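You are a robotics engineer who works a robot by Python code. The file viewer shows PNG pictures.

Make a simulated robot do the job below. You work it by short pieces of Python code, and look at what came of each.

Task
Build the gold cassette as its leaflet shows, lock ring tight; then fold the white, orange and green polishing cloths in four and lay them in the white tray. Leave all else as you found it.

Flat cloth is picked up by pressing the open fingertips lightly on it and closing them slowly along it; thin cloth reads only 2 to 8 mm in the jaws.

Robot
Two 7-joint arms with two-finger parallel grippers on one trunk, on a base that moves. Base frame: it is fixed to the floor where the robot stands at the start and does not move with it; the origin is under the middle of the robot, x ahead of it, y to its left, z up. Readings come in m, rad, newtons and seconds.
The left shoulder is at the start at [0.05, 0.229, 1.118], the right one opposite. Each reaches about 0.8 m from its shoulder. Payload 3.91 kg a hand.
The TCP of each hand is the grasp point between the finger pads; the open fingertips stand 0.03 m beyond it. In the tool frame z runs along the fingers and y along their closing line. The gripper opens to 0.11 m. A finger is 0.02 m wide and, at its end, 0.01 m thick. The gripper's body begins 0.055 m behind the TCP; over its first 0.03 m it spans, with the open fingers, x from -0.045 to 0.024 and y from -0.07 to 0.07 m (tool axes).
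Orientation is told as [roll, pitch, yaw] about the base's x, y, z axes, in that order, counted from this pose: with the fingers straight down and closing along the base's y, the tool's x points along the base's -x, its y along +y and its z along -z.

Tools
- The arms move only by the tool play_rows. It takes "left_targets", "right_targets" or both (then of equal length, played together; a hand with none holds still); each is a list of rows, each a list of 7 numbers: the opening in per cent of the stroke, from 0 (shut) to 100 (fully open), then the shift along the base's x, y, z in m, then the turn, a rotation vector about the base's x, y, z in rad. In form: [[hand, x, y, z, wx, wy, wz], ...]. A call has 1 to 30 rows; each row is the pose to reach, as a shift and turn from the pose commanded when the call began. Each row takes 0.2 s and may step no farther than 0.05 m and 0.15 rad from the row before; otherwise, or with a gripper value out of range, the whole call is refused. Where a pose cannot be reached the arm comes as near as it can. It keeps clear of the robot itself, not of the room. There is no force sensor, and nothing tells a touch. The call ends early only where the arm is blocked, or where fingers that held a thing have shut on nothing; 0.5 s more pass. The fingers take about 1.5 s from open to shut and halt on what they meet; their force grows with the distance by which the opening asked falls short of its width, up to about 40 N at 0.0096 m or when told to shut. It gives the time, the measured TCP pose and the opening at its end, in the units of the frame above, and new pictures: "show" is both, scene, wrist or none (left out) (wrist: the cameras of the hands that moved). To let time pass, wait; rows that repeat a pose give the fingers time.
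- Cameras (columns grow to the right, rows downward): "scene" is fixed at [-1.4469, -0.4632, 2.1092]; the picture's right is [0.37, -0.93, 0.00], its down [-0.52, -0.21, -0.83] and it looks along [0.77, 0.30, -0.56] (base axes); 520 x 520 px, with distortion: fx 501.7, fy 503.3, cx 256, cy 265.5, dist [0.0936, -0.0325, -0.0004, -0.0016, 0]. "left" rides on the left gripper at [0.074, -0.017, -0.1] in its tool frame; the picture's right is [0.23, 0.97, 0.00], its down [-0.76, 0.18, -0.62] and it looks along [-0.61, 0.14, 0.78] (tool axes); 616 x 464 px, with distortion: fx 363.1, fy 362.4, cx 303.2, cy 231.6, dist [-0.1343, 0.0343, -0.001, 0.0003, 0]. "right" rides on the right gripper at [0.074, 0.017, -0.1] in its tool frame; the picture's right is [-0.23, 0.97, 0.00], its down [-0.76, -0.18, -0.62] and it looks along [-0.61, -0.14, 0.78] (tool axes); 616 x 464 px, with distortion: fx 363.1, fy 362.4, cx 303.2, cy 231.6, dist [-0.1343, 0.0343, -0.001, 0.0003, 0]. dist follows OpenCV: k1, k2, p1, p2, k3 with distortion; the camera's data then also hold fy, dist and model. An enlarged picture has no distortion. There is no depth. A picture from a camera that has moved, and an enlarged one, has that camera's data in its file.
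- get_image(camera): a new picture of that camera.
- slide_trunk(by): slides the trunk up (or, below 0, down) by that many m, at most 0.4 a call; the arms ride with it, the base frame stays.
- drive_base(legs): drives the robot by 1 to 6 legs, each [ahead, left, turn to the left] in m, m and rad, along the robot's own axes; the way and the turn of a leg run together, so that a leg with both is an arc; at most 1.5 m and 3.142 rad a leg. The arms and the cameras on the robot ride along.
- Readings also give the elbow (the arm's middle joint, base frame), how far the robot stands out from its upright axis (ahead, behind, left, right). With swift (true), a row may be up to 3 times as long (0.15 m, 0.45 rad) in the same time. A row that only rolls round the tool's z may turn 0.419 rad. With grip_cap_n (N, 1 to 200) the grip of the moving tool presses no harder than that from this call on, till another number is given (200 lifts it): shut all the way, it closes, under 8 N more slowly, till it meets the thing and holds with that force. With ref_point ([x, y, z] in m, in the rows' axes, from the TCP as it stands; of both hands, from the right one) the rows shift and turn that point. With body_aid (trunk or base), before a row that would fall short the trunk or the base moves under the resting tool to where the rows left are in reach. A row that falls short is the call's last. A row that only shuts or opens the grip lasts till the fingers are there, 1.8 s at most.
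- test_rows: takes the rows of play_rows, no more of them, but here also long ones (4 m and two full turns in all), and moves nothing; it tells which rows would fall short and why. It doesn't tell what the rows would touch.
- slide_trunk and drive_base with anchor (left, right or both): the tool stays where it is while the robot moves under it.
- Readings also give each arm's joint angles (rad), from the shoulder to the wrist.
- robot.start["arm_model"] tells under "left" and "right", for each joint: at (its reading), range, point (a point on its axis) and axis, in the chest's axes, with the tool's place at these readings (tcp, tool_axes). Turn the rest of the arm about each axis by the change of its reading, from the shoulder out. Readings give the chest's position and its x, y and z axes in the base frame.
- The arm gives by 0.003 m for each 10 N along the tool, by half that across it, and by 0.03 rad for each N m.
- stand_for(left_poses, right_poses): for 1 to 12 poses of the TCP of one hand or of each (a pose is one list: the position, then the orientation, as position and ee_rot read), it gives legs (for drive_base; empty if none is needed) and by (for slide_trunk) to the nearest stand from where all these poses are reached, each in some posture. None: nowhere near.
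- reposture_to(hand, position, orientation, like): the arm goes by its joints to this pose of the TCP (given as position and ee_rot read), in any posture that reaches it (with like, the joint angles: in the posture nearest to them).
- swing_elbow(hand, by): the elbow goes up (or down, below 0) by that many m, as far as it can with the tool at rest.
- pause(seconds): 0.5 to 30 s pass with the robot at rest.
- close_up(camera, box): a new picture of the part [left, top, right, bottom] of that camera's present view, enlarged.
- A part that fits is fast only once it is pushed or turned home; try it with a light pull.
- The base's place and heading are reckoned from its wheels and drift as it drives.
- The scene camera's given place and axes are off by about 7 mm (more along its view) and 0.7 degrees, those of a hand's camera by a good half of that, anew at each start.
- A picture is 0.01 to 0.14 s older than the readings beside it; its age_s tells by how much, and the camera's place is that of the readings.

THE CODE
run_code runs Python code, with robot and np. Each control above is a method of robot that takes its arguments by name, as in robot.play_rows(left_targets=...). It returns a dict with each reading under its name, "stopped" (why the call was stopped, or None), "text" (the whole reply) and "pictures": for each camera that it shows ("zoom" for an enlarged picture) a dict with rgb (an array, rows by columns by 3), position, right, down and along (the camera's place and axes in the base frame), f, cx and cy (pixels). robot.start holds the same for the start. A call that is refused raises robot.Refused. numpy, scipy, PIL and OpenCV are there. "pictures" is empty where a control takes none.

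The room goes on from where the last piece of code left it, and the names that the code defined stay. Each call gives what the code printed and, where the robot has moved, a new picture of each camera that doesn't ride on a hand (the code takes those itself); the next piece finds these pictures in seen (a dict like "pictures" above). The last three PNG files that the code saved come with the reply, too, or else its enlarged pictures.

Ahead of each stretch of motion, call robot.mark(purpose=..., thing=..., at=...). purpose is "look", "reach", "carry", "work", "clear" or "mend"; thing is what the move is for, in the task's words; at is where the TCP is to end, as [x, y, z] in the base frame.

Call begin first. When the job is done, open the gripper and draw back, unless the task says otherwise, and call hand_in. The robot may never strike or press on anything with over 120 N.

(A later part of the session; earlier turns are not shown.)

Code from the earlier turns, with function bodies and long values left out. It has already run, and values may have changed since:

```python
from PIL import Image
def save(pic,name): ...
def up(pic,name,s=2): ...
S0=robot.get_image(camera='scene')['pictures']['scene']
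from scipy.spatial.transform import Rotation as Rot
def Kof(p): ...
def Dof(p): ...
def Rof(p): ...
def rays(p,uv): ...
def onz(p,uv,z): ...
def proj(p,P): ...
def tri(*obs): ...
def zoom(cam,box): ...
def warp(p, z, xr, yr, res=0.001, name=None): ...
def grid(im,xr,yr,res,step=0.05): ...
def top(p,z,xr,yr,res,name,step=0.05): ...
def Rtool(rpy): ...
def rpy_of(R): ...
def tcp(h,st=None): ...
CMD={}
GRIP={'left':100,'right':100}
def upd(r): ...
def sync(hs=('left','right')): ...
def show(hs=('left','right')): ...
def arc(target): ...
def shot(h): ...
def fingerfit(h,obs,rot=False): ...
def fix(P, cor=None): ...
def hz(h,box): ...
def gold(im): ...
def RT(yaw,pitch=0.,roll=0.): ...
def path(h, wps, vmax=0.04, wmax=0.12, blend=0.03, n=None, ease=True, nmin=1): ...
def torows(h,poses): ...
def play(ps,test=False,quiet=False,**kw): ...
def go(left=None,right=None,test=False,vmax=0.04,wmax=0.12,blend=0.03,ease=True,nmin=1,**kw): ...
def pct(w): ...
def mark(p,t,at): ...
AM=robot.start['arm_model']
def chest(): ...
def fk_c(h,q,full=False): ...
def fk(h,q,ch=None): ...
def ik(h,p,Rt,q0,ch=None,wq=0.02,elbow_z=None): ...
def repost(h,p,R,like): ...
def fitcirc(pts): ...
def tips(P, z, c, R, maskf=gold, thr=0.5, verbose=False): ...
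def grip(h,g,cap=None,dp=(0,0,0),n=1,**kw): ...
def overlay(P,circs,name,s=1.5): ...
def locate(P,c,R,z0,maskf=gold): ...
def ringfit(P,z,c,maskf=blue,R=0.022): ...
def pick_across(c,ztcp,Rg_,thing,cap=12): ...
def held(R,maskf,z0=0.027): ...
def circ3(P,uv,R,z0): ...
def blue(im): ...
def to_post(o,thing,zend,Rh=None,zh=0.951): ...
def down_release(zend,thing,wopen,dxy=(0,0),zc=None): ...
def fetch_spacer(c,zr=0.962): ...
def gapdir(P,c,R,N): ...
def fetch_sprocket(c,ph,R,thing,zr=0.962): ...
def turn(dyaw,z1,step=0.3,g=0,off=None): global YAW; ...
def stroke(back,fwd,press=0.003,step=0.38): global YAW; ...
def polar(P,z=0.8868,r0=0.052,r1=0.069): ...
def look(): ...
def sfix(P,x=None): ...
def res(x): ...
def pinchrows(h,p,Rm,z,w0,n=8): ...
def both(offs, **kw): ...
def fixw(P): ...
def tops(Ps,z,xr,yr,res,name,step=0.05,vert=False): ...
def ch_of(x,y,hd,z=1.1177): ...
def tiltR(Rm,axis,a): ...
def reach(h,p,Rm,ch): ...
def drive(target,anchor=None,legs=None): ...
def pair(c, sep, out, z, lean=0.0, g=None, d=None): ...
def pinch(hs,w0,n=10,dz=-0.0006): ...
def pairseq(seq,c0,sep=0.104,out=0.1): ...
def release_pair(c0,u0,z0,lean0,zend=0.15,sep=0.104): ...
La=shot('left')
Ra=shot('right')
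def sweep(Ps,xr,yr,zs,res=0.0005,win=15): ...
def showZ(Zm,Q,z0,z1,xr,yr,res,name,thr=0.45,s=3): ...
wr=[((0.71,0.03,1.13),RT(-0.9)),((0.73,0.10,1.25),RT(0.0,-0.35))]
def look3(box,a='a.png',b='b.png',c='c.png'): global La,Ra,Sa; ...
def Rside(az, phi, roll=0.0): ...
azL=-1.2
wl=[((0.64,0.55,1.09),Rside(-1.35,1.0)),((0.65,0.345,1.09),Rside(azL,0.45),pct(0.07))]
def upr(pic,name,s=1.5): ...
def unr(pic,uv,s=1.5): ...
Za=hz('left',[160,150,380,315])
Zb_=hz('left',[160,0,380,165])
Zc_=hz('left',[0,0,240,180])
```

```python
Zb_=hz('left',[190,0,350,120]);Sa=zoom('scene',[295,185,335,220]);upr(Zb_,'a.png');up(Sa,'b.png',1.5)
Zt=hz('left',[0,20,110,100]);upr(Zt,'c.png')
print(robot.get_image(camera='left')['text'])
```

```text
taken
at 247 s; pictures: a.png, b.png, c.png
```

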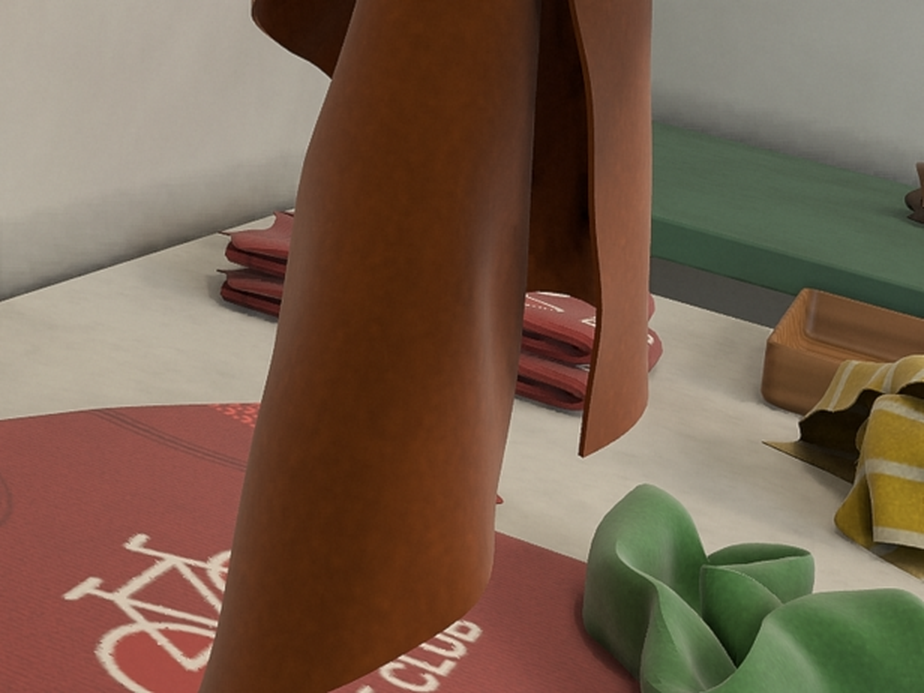

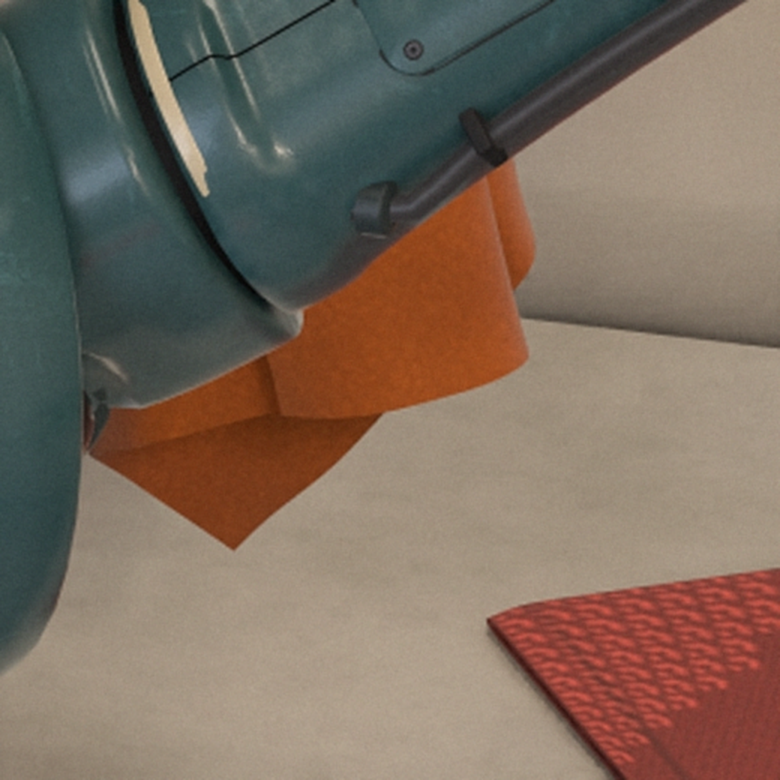

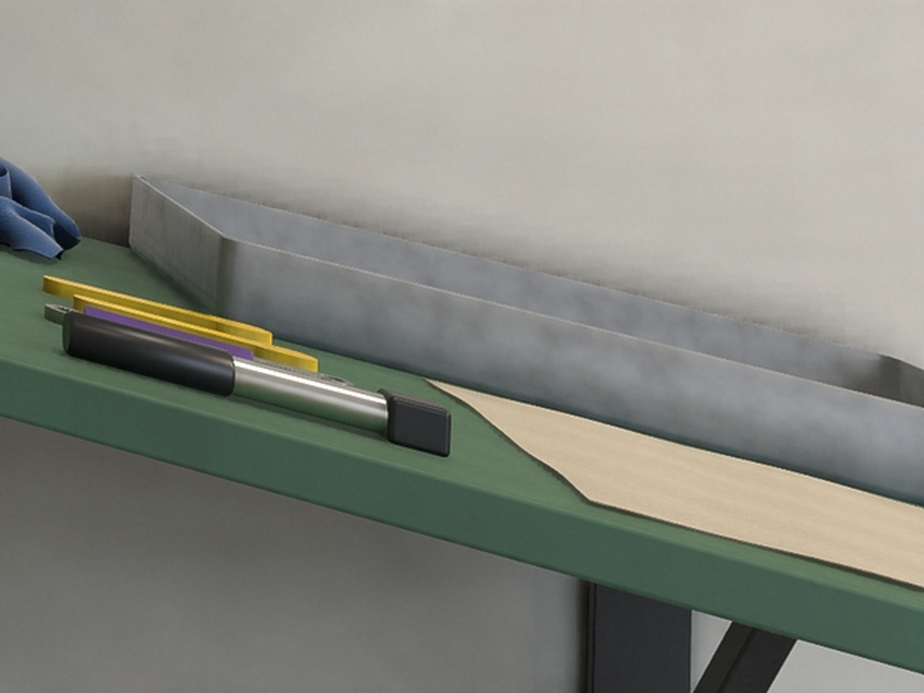

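```python
Lq=fix(Zb_);Sq=sfix(Sa)
Dc,e=tri((Lq,unr(Zb_,(582,457))),(Sq,np.array((281,415))/1.5));print('D',Dc,e)
def onplane(P,uv,p0,n):
    d=rays(P,uv)[0];o=np.asarray(P['position']);return o+d*((np.array(p0)-o)@n)/(d@np.array(n))
def epi(P1,uv1,P2,uvs2):
    o=[tri((P1,uv1),(P2,u)) for u in uvs2];k=int(np.argmin([a[1][0] for a in o]));return o[k]
def poly(pts,n=40):
    pts=np.array(pts,float);t=np.linspace(0,len(pts)-1,n);return np.c_[np.interp(t,range(len(pts)),pts[:,0]),np.interp(t,range(len(pts)),pts[:,1])]
pe=poly([(281,415),(340,418),(400,409),(480,385),(528,360)])/1.5
for uv in [(610,443),(635,425),(647,403)]: print(uv,epi(Lq,unr(Zb_,uv),Sq,pe))
pe=poly([(281,413),(200,425),(130,452),(92,455)])/1.5
for uv in [(492,570),(470,612),(420,645),(330,690)]: print(uv,epi(Lq,unr(Zb_,uv),Sq,pe))
print('edge above D',tri((Lq,unr(Zb_,(596,350))),(Sq,np.array((266,356))/1.5)))
print(tcp('right')[0]+0.03*tcp('right')[1][:,2],Lq['position'])
```

```text
D [0.6917 0.0937 0.9696] [0.0021 0.0021]
(610, 443) (array([0.6873, 0.0924, 0.9726]), array([0.0016, 0.0016]))
(635, 425) (array([0.6834, 0.0912, 0.9756]), array([0.0007, 0.0007]))
(647, 403) (array([0.6831, 0.0848, 0.9775]), array([0., 0.]))
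(492, 570) (array([0.6934, 0.1267, 0.9564]), array([0.0002, 0.0002]))
(470, 612) (array([0.6928, 0.1358, 0.9524]), array([0., 0.]))
(420, 645) (array([0.6974, 0.1432, 0.9481]), array([0.0001, 0.0001]))
(330, 690) (array([0.7096, 0.1471, 0.9399]), array([0.0015, 0.0015]))
edge above D (array([0.6904, 0.098 , 0.9871]), array([0.0009, 0.0009]))
[0.7397 0.0999 1.2218] [0.5936 0.4481 1.0648]
at 247 s; pictures: none, as the robot has not moved
```

```python
azL=-1.1;RLs=Rside(azL,0.45);hd=np.array([np.cos(azL),np.sin(azL),0]);sd=np.array([np.sin(azL),-np.cos(azL),0])  # sd: to the right seen along the fingers
def tcp_for(tip,Rm): return tip-0.03*Rm[:,2]
tip=Dc+0.022*hd+0.005*sd+[0,0,0.008]
pre=tcp_for(tip-0.065*RLs[:,2],RLs)
mark('reach','orange polishing cloth',tcp_for(tip,RLs))
Lprev=Zb_
go(left=[(pre,RLs,pct(0.034))],vmax=0.03)
La=shot('left');upr(La,'a.png')
u=proj(fix(La),Dc);Zb_=hz('left',[u[0]-100,max(0,u[1]-75),u[0]+100,max(0,u[1]-75)+150]);upr(Zb_,'b.png');Sa=zoom('scene',[285,180,335,225]);up(Sa,'c.png',1.5)
```

```text
NOTE ["left joints allow a turn about the tool's z of: [3.142, -2.967]"]
left [0.6575 0.1483 1.0189] err mm [-0.9332  0.2063 -0.0435] rot err [-0.0001 -0.0025  0.0035] w 0.0357 q [1.56, -0.316, -1.597, 1.517, 1.445, -0.428, 0.127] t 249.7
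at 250 s; pictures: scene, a.png, b.png, c.png
```

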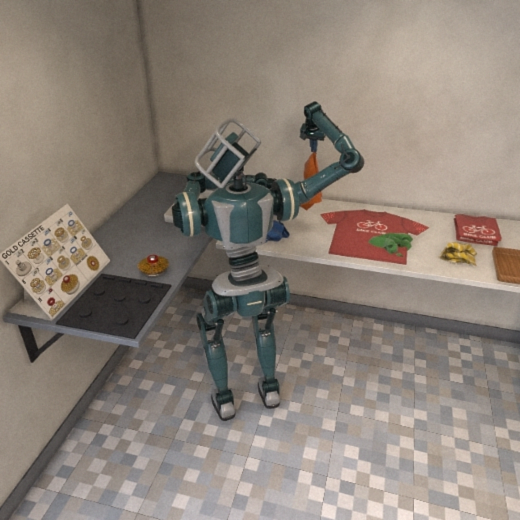

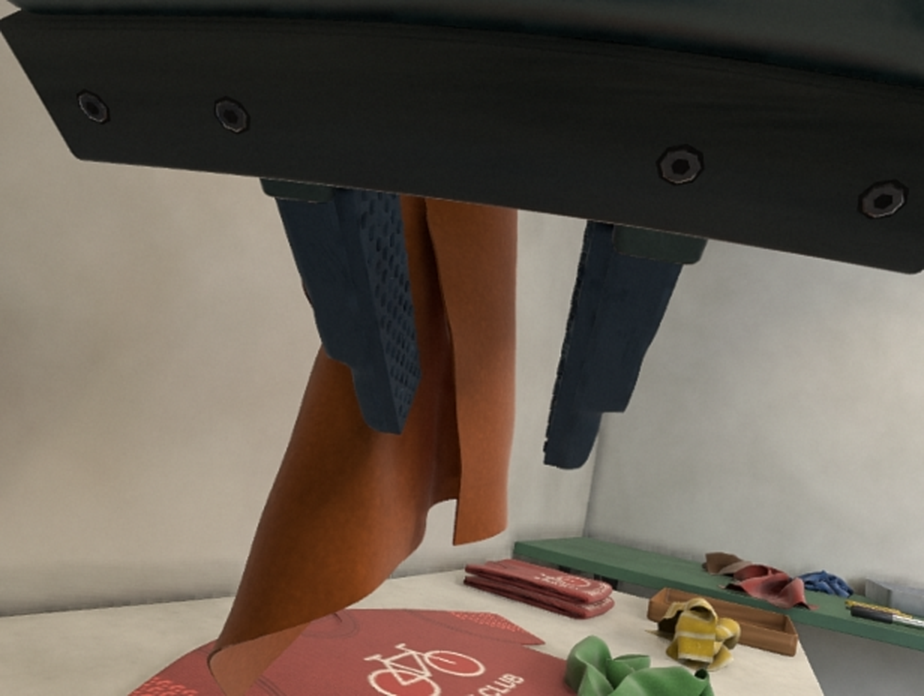

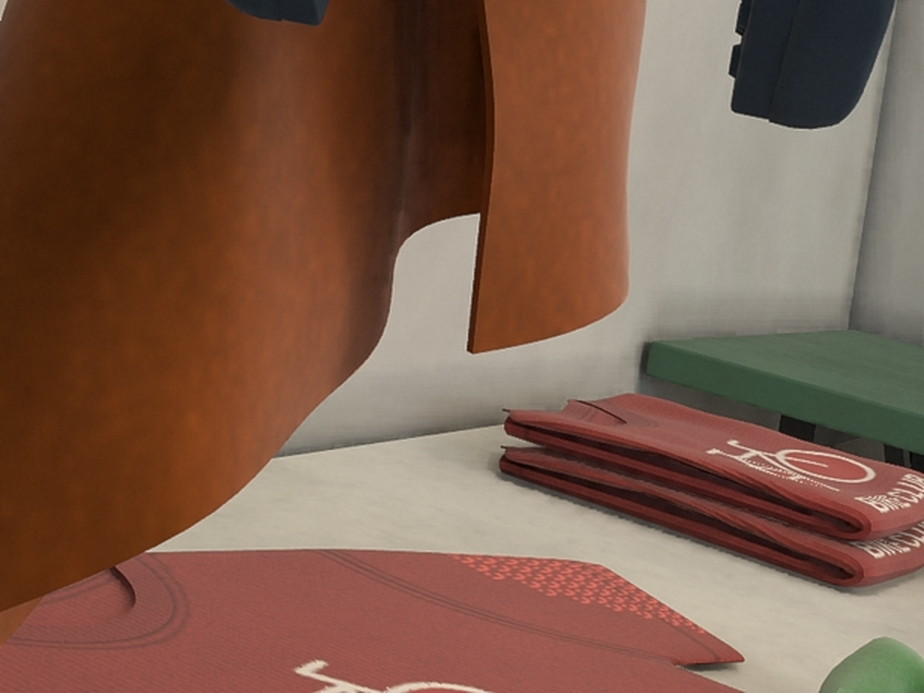

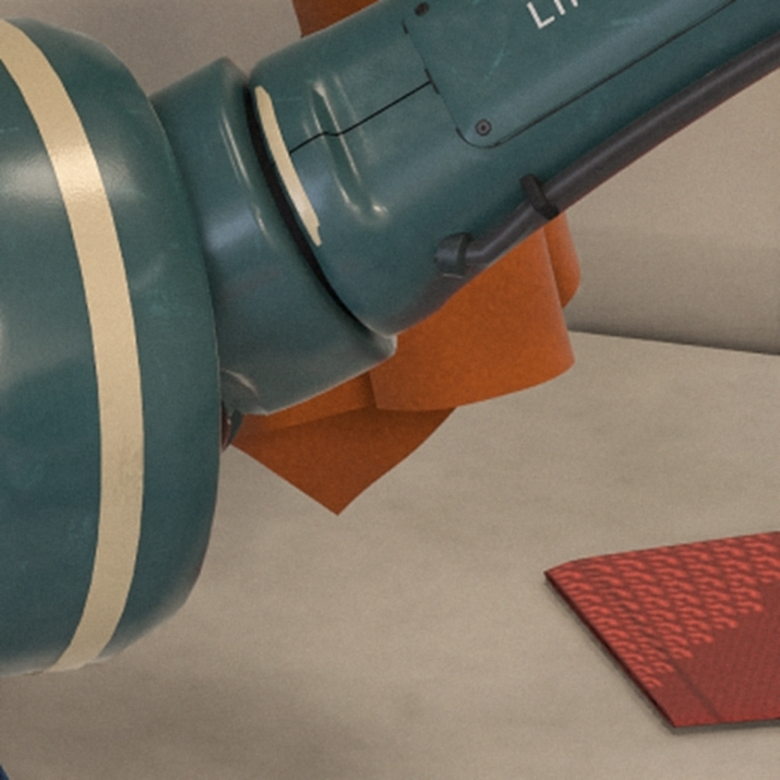

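```python
o1=(fix(Lprev),unr(Lprev,(582,457)));o2=(fix(Zb_),unr(Zb_,(470,352)));o3=(sfix(Sa),np.array((378,408))/1.5)
print(tri(o1,o2),tri(o2,o3),tri(o1,o2,o3))
p,Rm=tcp('left');print([Rm.T@(tri(*o)[0]-p) for o in ((o1,o2),(o2,o3))])
```

```text
(array([0.6915, 0.0911, 0.9669]), array([0.0001, 0.0001])) (array([0.6911, 0.0939, 0.9696]), array([0.0027, 0.0027])) (array([0.691 , 0.0941, 0.969 ]), array([0.0012, 0.0021, 0.0033]))
[array([0.018 , 0.004 , 0.0824]), array([0.0167, 0.0049, 0.0788])]
at 250 s; pictures: none, as the robot has not moved
```

```python
Dc=np.array([0.6914,0.092,0.9675]);tip=Dc+0.022*hd+0.005*sd+[0,0,0.008]
go(left=[(tcp_for(tip,RLs),RLs)],vmax=0.016)
upr(hz('left',[200,90,420,255]),'a.png')
mark('work','orange polishing cloth',CMD['left'][0])
grip('left',0)
upr(hz('left',[200,90,420,255]),'b.png');up(zoom('scene',[285,180,335,225]),'c.png',1.5)
```

```text
NOTE ['left hand out of reach, approached as far as the arm can: row 3 (row 3: joint 2 at its end (1 is at the shoulder); short by 0.004 m and 0.0 rad)', "left joints allow a turn about the tool's z of: [2.967, -2.967]"]
left [0.6704 0.123  1.0042] err mm [-14.2699  28.8     15.651 ] rot err [ 0.0007 -0.004   0.0011] w 0.0357 q [1.421, -0.408, -1.553, 1.398, 1.382, -0.503, 0.04] t 250.8
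NOTE ["left joints allow a turn about the tool's z of: [2.967, -2.967]"]
left [0.6705 0.1231 1.004 ] err mm [-14.1699  28.9     15.451 ] rot err [ 0.0007 -0.004   0.0011] w 0.001 q [1.422, -0.408, -1.553, 1.398, 1.381, -0.501, 0.042] t 252.0
at 253 s; pictures: scene, a.png, b.png, c.png
```

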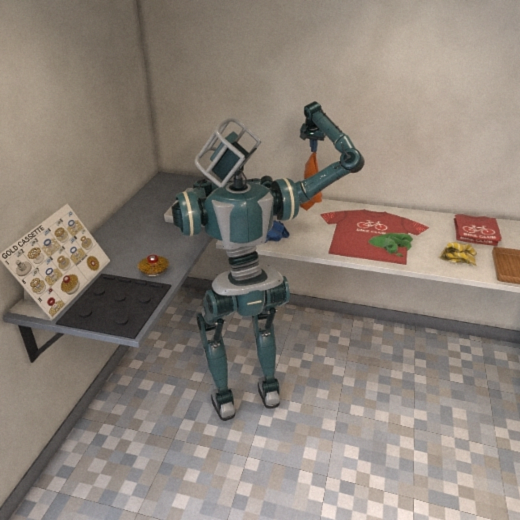

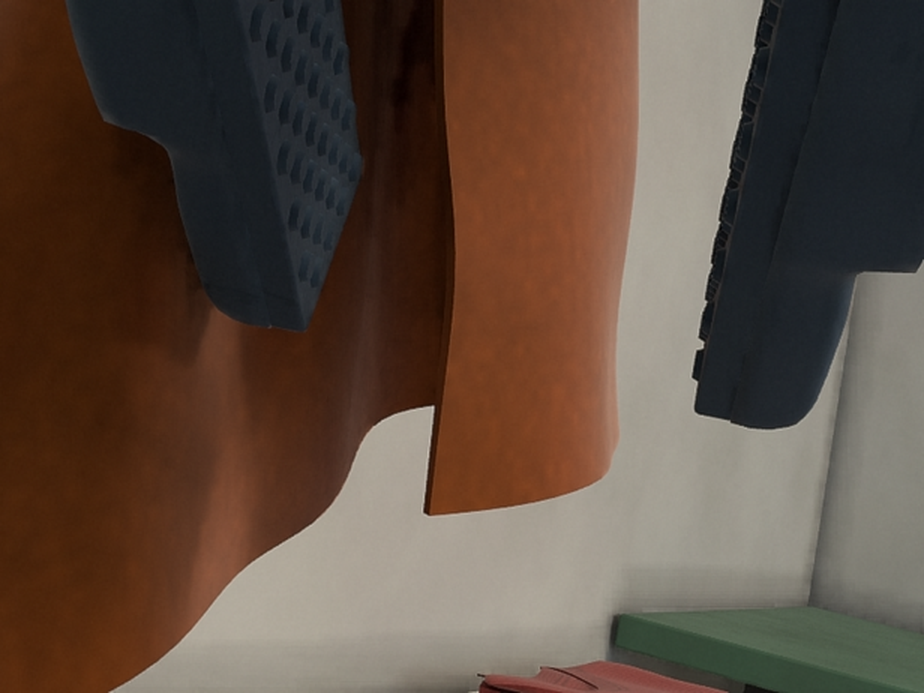

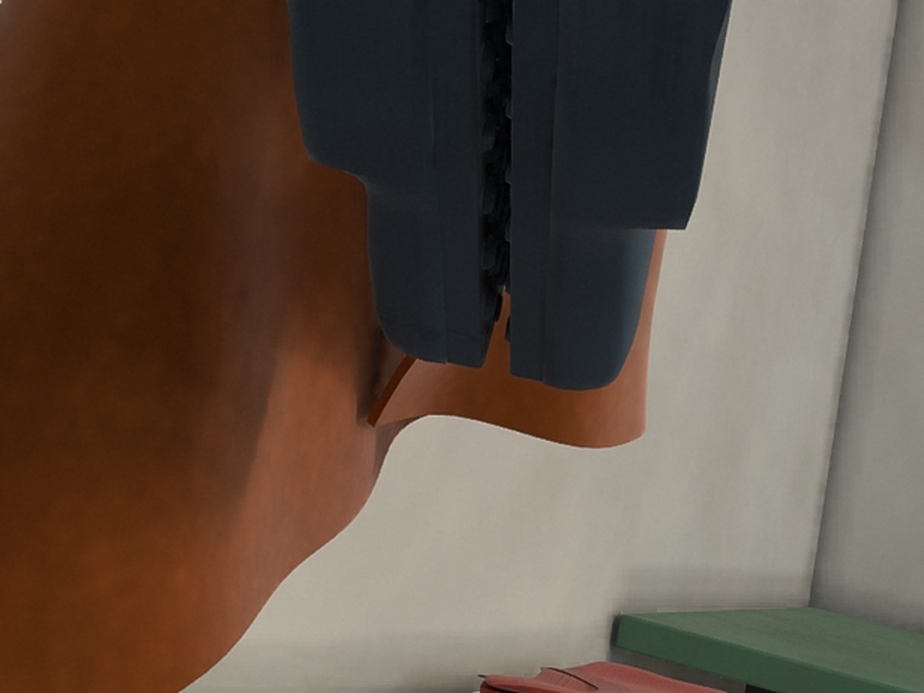

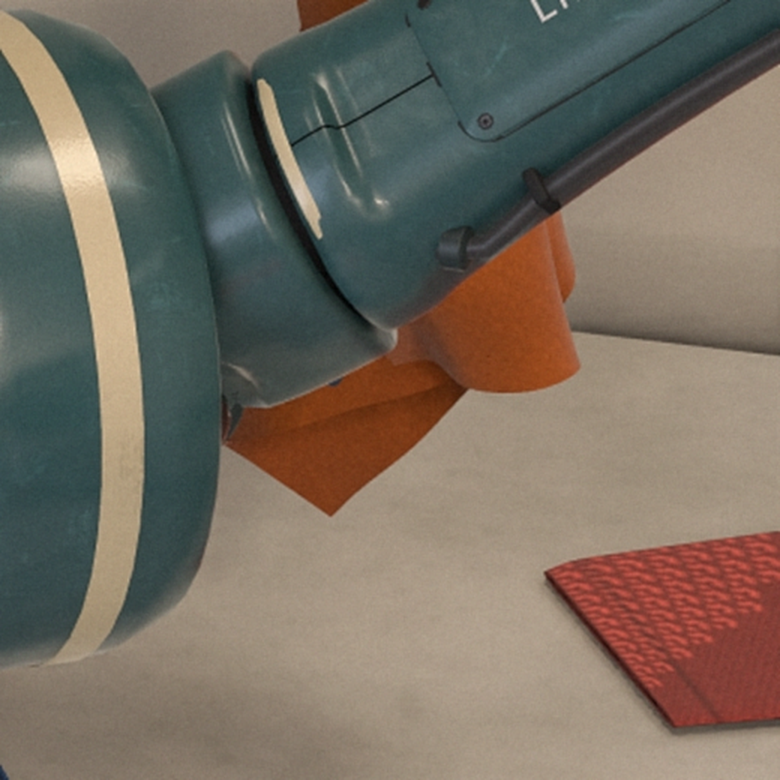

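```python
import inspect
sync(['left','right'])
print({h:(np.round(CMD[h][0],4),GRIP[h]) for h in ['left','right']})
```

```text
{'left': (array([0.6705, 0.1231, 1.004 ]), 0), 'right': (array([0.7293, 0.0998, 1.25  ]), 0.0)}
at 253 s; pictures: none, as the robot has not moved
```

```python
show()
look3([250,130,470,350])
print(np.round(CMD['left'][1],3)); print(np.round(CMD['right'][1],3))
print(AM['left']['range'])
```

```text
left [0.6705 0.1231 1.004 ] [ 0.009 -1.122 -1.107] w 0.001 q [1.422, -0.408, -1.553, 1.398, 1.381, -0.501, 0.042] el [0.4438, 0.5369, 1.074]
right [0.7293 0.0998 1.25  ] [ 0.004 -0.349 -0.003] w 0.0029 q [0.559, 2.246, 0.119, 1.883, 2.126, -1.798, 0.934] el [0.5161, -0.1231, 1.291]
t 252.0 base [0.2464, 0.2637, 0.684] chest [0.248, 0.2646, 1.1148] stopped None
[[-0.194  0.891  0.411]
 [ 0.388  0.455 -0.802]
 [-0.901  0.004 -0.434]]
[[-0.94   0.002  0.342]
 [ 0.003  1.     0.003]
 [-0.342  0.004 -0.94 ]]
[[-1.15192, 2.96706], [-0.40143, 2.56563], [-2.56563, 2.56563], [0.03491, 2.51327], [-2.86234, 2.86234], [-2.00713, 2.00713], [-3.00197, 3.00197]]
at 257 s; pictures: a.png, b.png, c.png
```

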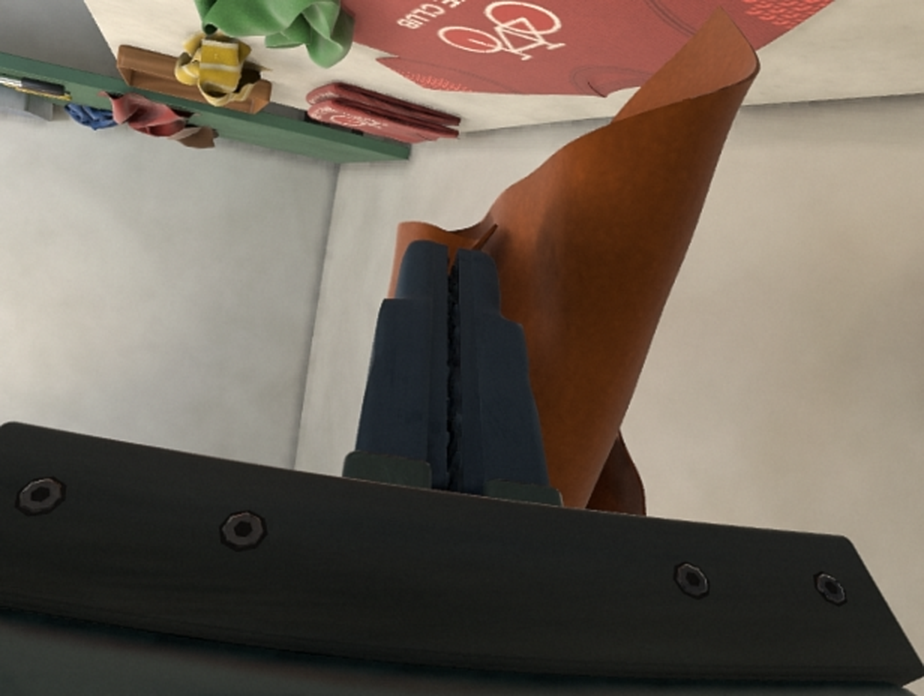

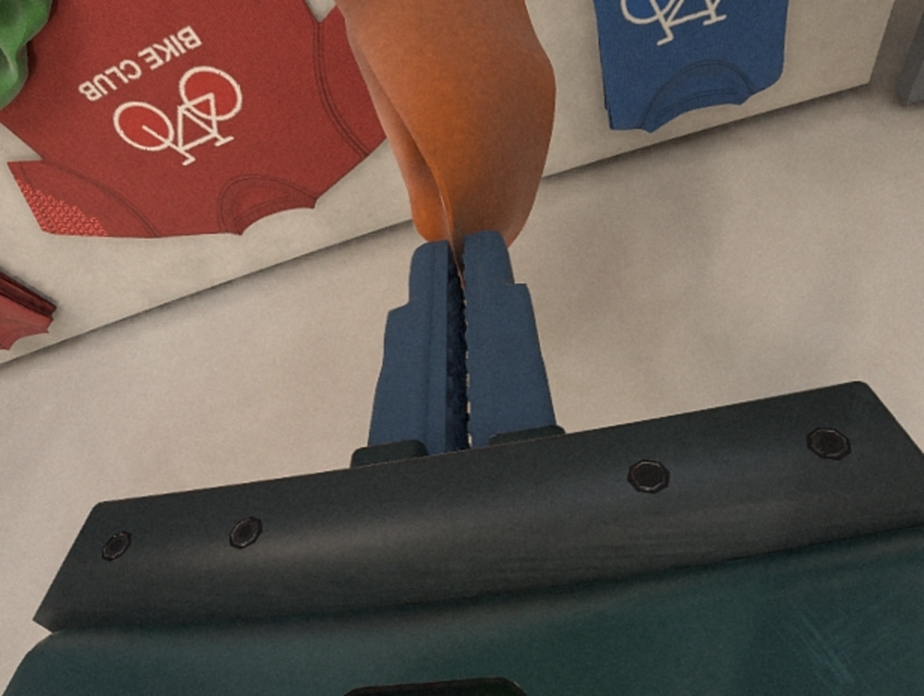

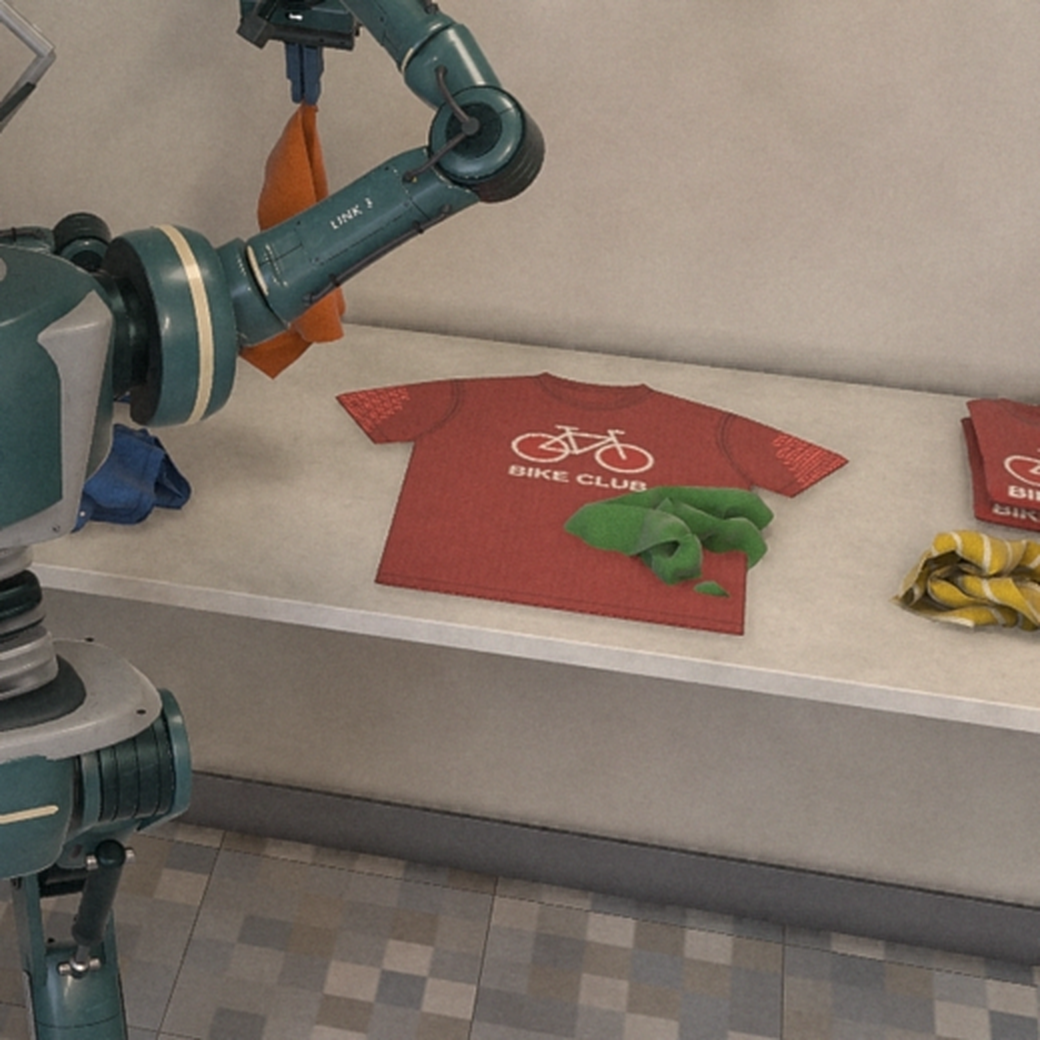

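```python
Z=hz('left',[220,90,420,260]);up(Z,'a.png',1.5)
print(Dc,hd,sd)
```

```text
[0.6914 0.092  0.9675] [ 0.4536 -0.8912  0.    ] [-0.8912 -0.4536  0.    ]
at 261 s; pictures: a.png
```

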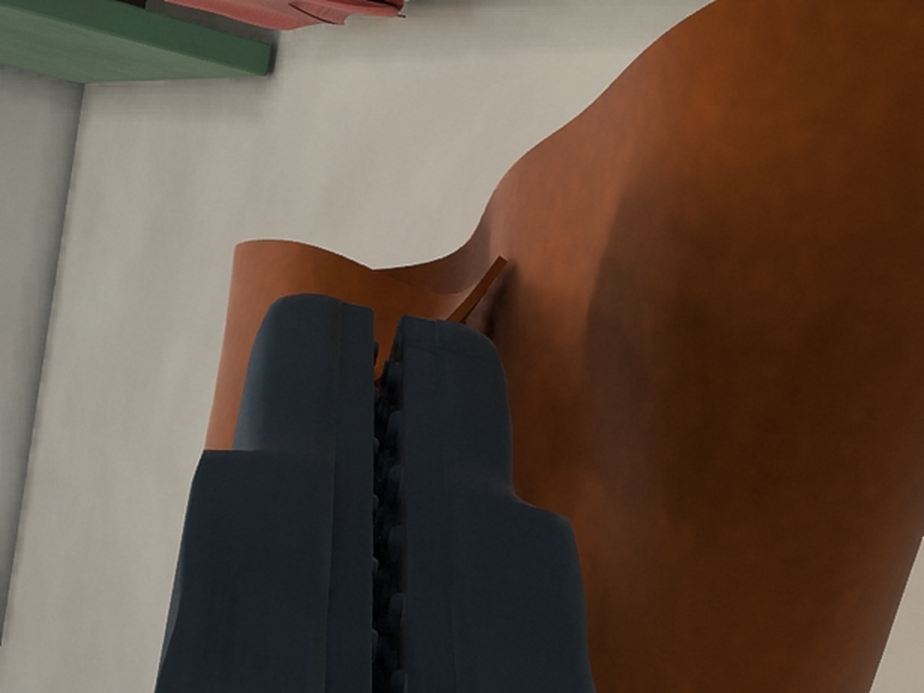

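```python
mark('mend','orange polishing cloth',[0.6705,0.1231,1.004])
grip('left',pct(0.036))
La=shot('left');up(La,'a.png',1.5)
Z=hz('left',[200,60,440,280]);up(Z,'b.png',1.5)
print(proj(fix(La),Dc)*1.5)
```

```text
NOTE ["left joints allow a turn about the tool's z of: [2.967, -2.967]"]
left [0.6705 0.123  1.004 ] err mm [ 0.  -0.1  0. ] rot err [0. 0. 0.] w 0.036 q [1.422, -0.408, -1.553, 1.398, 1.381, -0.501, 0.042] t 262.1
[473.9322 194.2128]
at 263 s; pictures: scene, a.png, b.png
```

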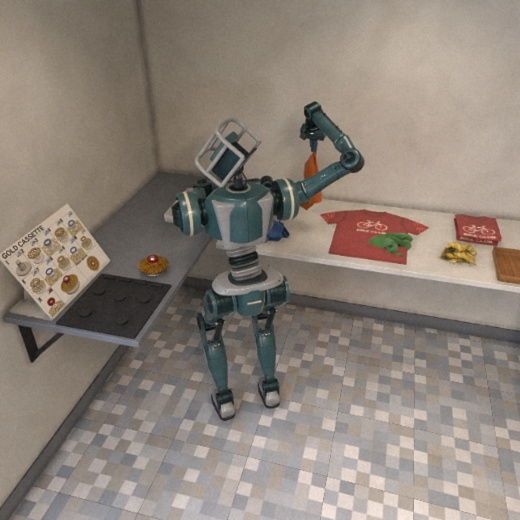

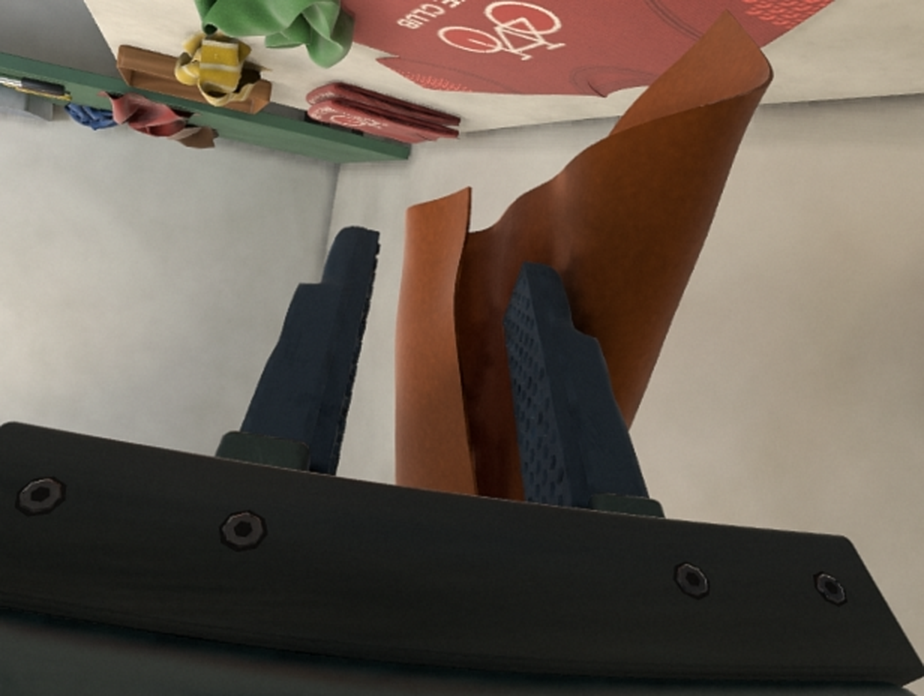

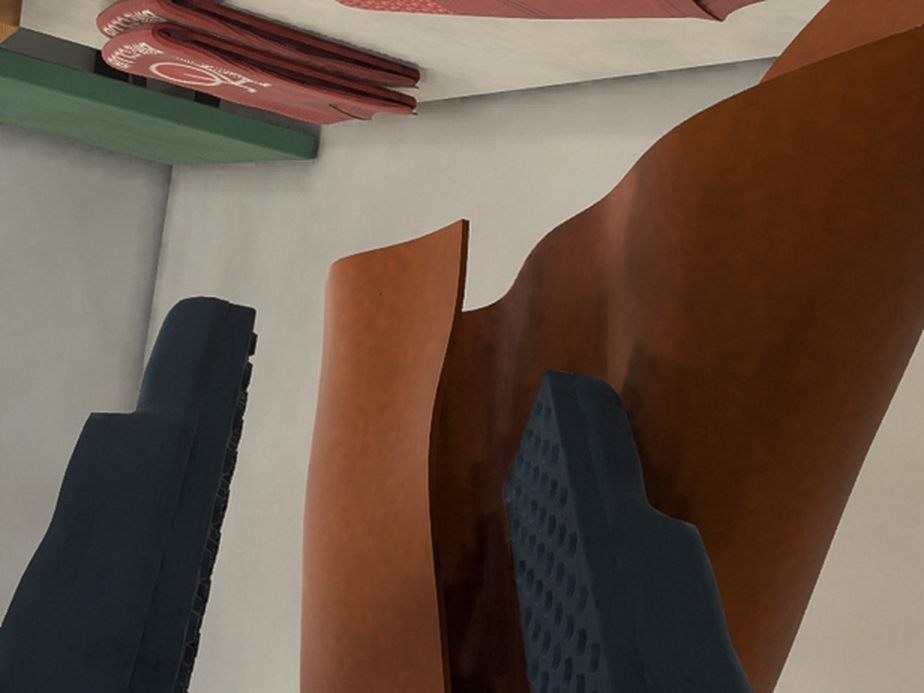

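```python
Rl=CMD['left'][1]
d=Rl@np.array([0.0,-0.002,-0.029])
pr=CMD['right'][0]+d
mark('mend','orange polishing cloth',pr)
go(right=[(pr,None,None)],vmax=0.012)
La=shot('left');up(La,'a.png',1.5)
Z=hz('left',[200,60,440,280]);up(Z,'b.png',1.5)
print(proj(fix(La),Dc+d)*1.5)
```

```text
NOTE ["right joints allow a turn about the tool's z of: [2.094, -4.014]"]
right [0.716  0.122  1.2622] err mm [ 0.4027 -0.1411 -0.3742] rot err [ 0. -0. -0.] w 0.0029 q [0.492, 2.306, 0.197, 1.874, 2.194, -1.784, 0.977] t 264.6
[469.4526 241.6095]
at 266 s; pictures: scene, a.png, b.png
```

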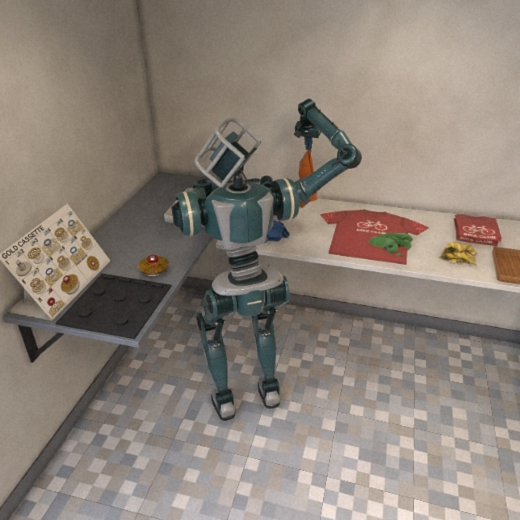

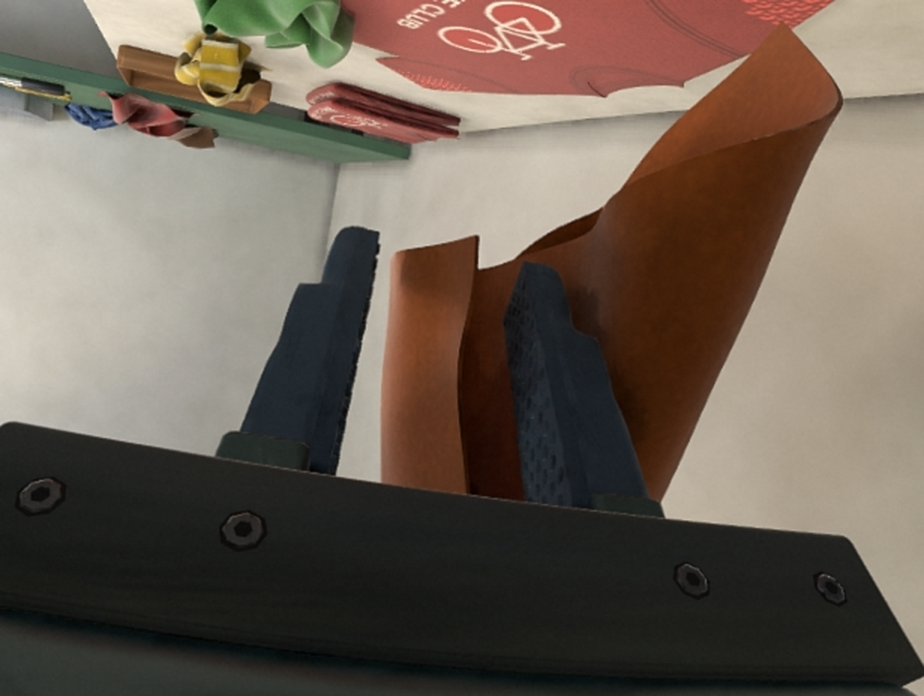

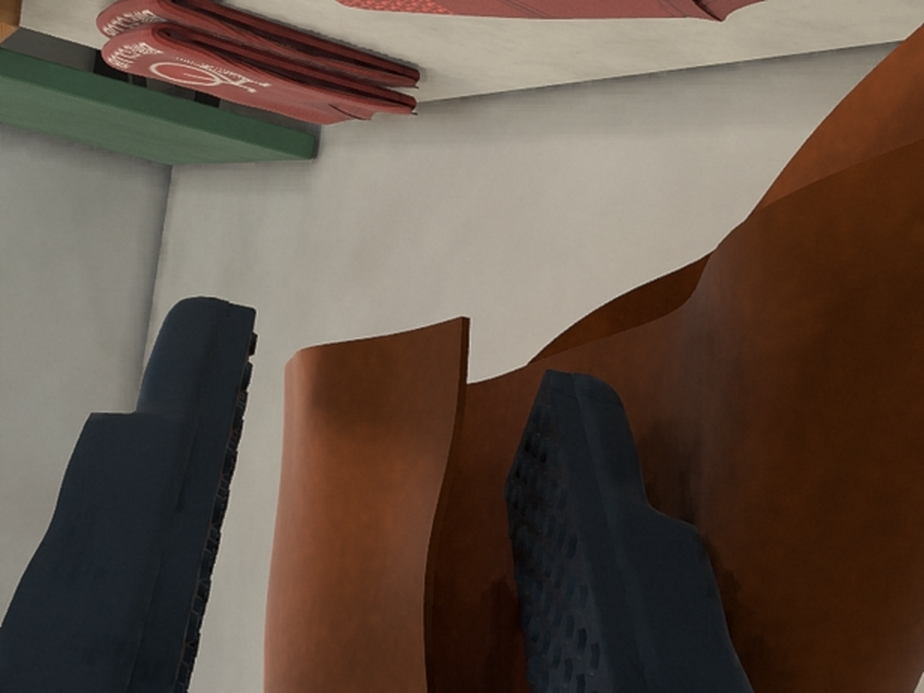

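```python
mark('reach','orange polishing cloth',CMD['left'][0])
grip('left',0)
La=shot('left');up(La,'a.png',1.5)
Z=hz('left',[200,60,440,280]);up(Z,'b.png',1.5)
```

```text
NOTE ["left joints allow a turn about the tool's z of: [2.967, -2.967]"]
left [0.6705 0.123  1.004 ] err mm [ 0.  -0.1  0. ] rot err [0. 0. 0.] w 0.002 q [1.422, -0.408, -1.555, 1.398, 1.381, -0.501, 0.044] t 266.7
at 268 s; pictures: scene, a.png, b.png
```

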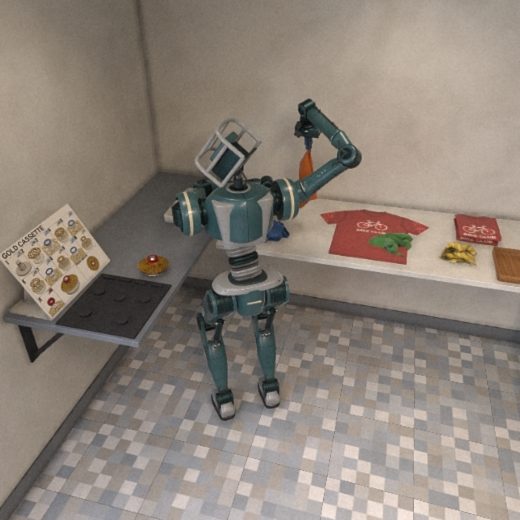

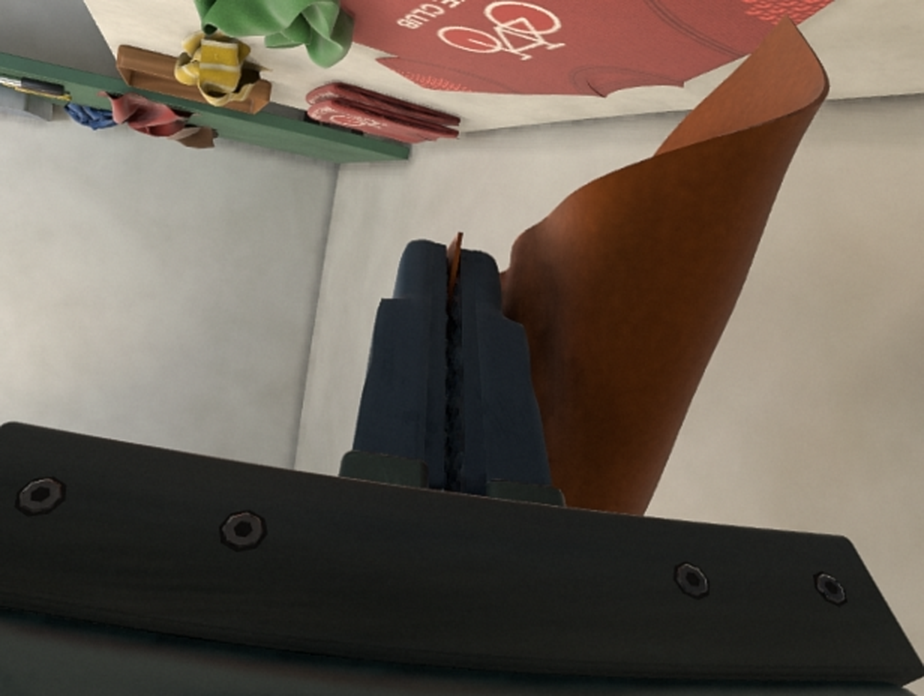

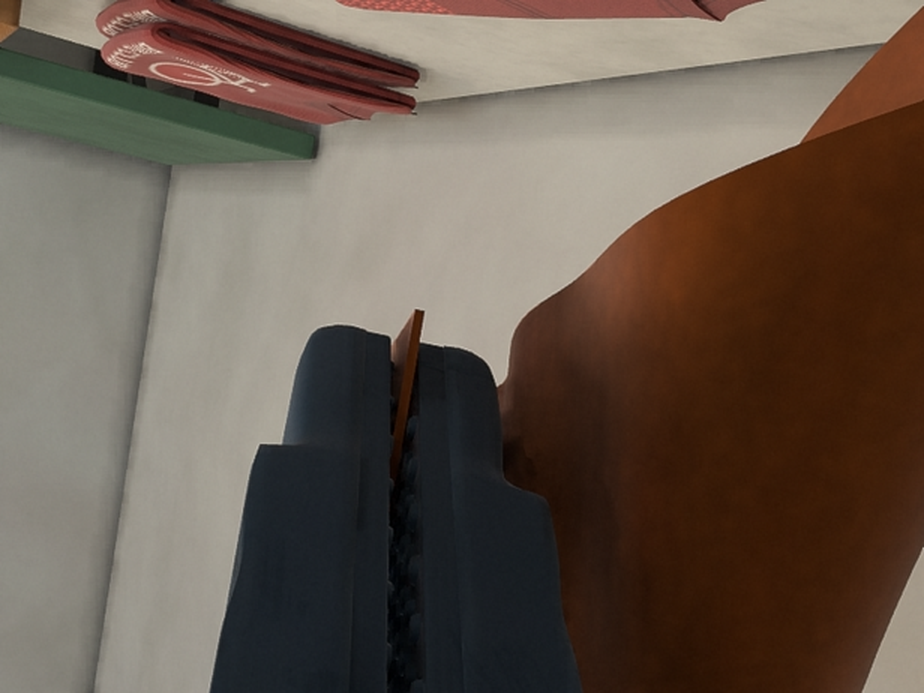

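```python
Z=hz('right',[200,20,420,240]);up(Z,'a.png',1.5)
Sa=zoom('scene',[270,125,360,215]);up(Sa,'b.png',2)
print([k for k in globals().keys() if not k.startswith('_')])
```

```text
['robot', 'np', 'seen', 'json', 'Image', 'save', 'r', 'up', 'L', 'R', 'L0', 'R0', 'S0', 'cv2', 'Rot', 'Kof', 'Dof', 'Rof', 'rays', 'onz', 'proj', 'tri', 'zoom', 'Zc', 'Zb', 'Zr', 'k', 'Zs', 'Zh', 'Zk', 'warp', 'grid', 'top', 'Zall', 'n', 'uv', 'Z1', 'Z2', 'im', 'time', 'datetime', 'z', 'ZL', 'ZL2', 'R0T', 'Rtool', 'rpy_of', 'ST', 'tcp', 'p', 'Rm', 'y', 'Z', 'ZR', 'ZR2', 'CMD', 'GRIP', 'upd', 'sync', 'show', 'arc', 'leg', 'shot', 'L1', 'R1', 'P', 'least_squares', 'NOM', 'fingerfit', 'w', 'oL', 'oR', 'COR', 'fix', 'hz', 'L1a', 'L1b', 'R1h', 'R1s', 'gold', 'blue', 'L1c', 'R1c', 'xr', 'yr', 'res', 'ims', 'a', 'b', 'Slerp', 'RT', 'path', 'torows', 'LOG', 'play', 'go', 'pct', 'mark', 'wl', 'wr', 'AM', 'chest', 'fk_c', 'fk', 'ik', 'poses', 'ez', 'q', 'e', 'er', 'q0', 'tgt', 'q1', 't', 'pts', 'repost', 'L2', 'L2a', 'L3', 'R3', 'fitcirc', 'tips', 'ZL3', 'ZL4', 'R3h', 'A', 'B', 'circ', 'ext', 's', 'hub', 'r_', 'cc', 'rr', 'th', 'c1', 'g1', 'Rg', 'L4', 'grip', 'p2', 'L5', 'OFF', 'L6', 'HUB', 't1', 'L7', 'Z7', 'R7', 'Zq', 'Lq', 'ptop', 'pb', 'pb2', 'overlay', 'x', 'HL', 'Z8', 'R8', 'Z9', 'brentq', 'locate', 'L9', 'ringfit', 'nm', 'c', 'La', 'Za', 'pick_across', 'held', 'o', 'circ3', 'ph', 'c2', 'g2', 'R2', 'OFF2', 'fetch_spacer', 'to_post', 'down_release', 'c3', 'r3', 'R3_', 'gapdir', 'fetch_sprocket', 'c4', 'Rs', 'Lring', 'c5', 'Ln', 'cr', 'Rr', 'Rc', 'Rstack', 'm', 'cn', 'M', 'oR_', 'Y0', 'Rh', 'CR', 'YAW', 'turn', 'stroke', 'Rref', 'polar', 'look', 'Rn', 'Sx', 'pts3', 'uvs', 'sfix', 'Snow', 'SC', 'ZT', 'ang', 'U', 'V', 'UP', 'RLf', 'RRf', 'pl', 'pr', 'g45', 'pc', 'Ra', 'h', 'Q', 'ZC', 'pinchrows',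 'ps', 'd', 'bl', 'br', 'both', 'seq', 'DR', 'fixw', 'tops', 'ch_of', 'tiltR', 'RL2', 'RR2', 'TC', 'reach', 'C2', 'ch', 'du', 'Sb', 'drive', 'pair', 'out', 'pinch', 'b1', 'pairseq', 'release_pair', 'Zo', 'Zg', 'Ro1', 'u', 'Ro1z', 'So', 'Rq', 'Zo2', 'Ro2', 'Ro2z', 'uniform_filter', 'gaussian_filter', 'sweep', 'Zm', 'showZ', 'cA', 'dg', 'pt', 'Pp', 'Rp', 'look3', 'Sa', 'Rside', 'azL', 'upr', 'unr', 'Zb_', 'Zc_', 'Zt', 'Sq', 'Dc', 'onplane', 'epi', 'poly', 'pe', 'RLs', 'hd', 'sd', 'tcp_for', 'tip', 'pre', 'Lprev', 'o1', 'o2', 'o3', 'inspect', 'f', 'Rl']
at 269 s; pictures: a.png, b.png
```

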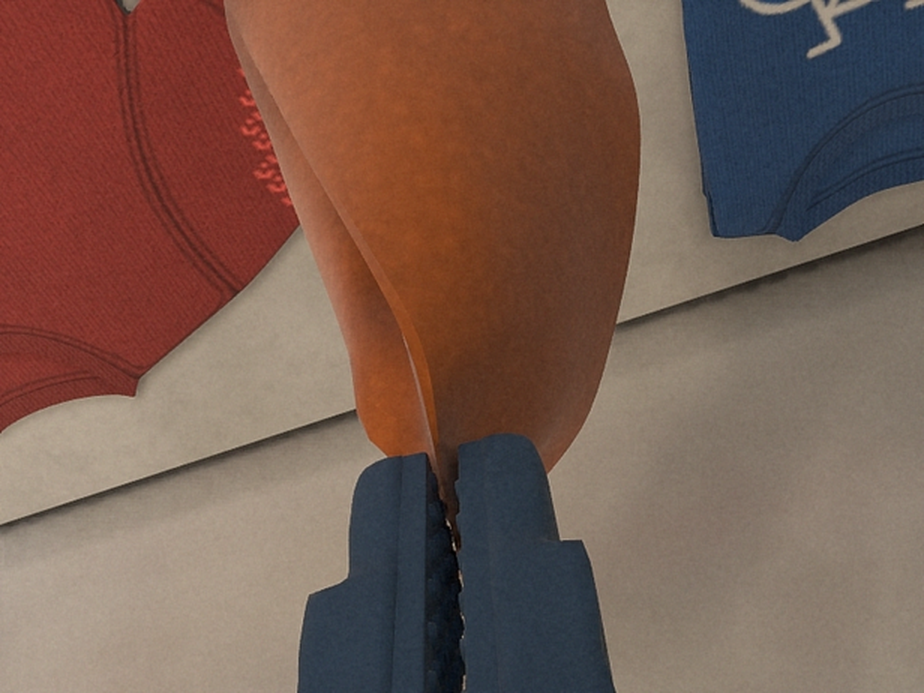

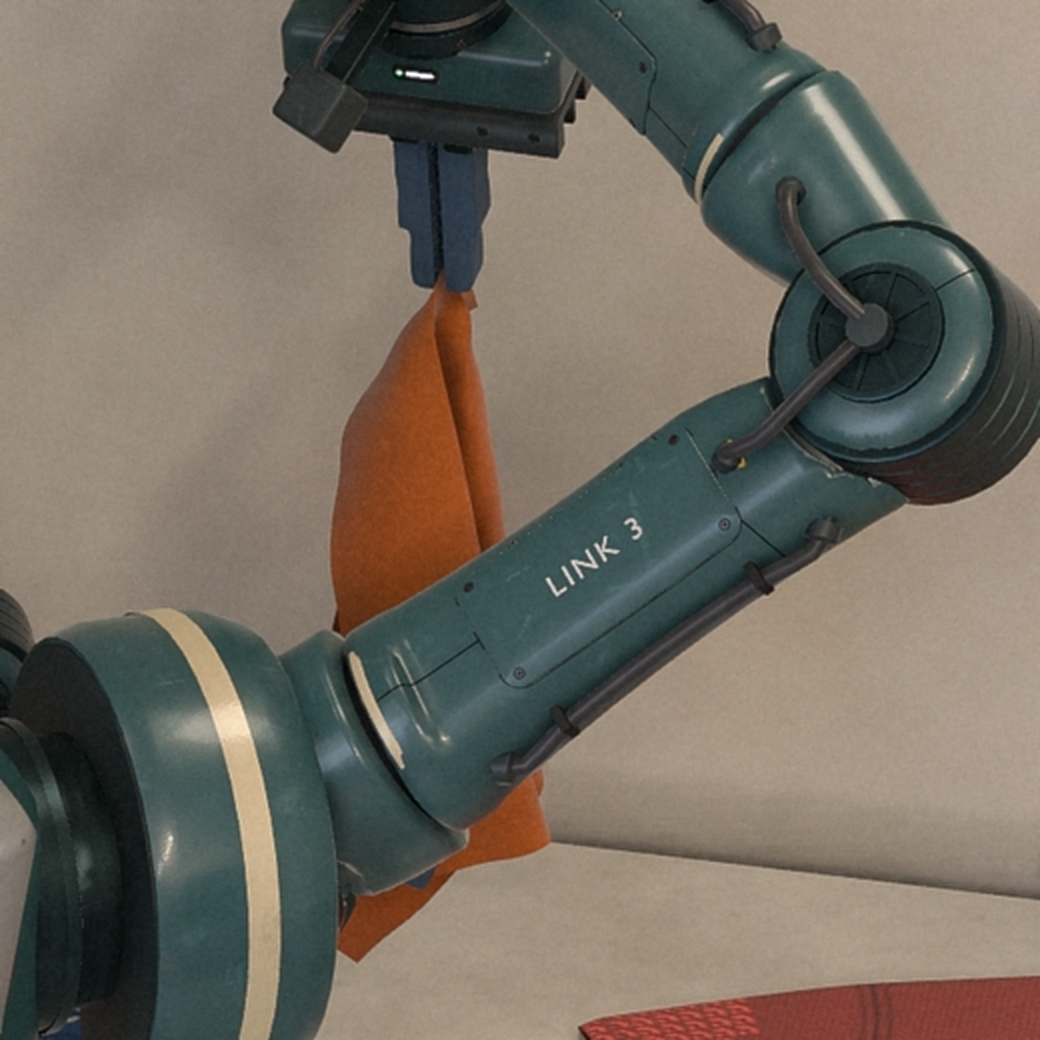

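```python
upr(Zt,'a.png',1.5); up(Sq,'b.png',2); upr(Lprev,'c.png',1.5)
print(Zt['position'],Zt['along'],Lprev['position'])
```

```text
[0.5893 0.4527 1.0681] [ 0.4812 -0.8524  0.2043] [0.5893 0.4527 1.0681]
at 269 s; pictures: a.png, b.png, c.png
```

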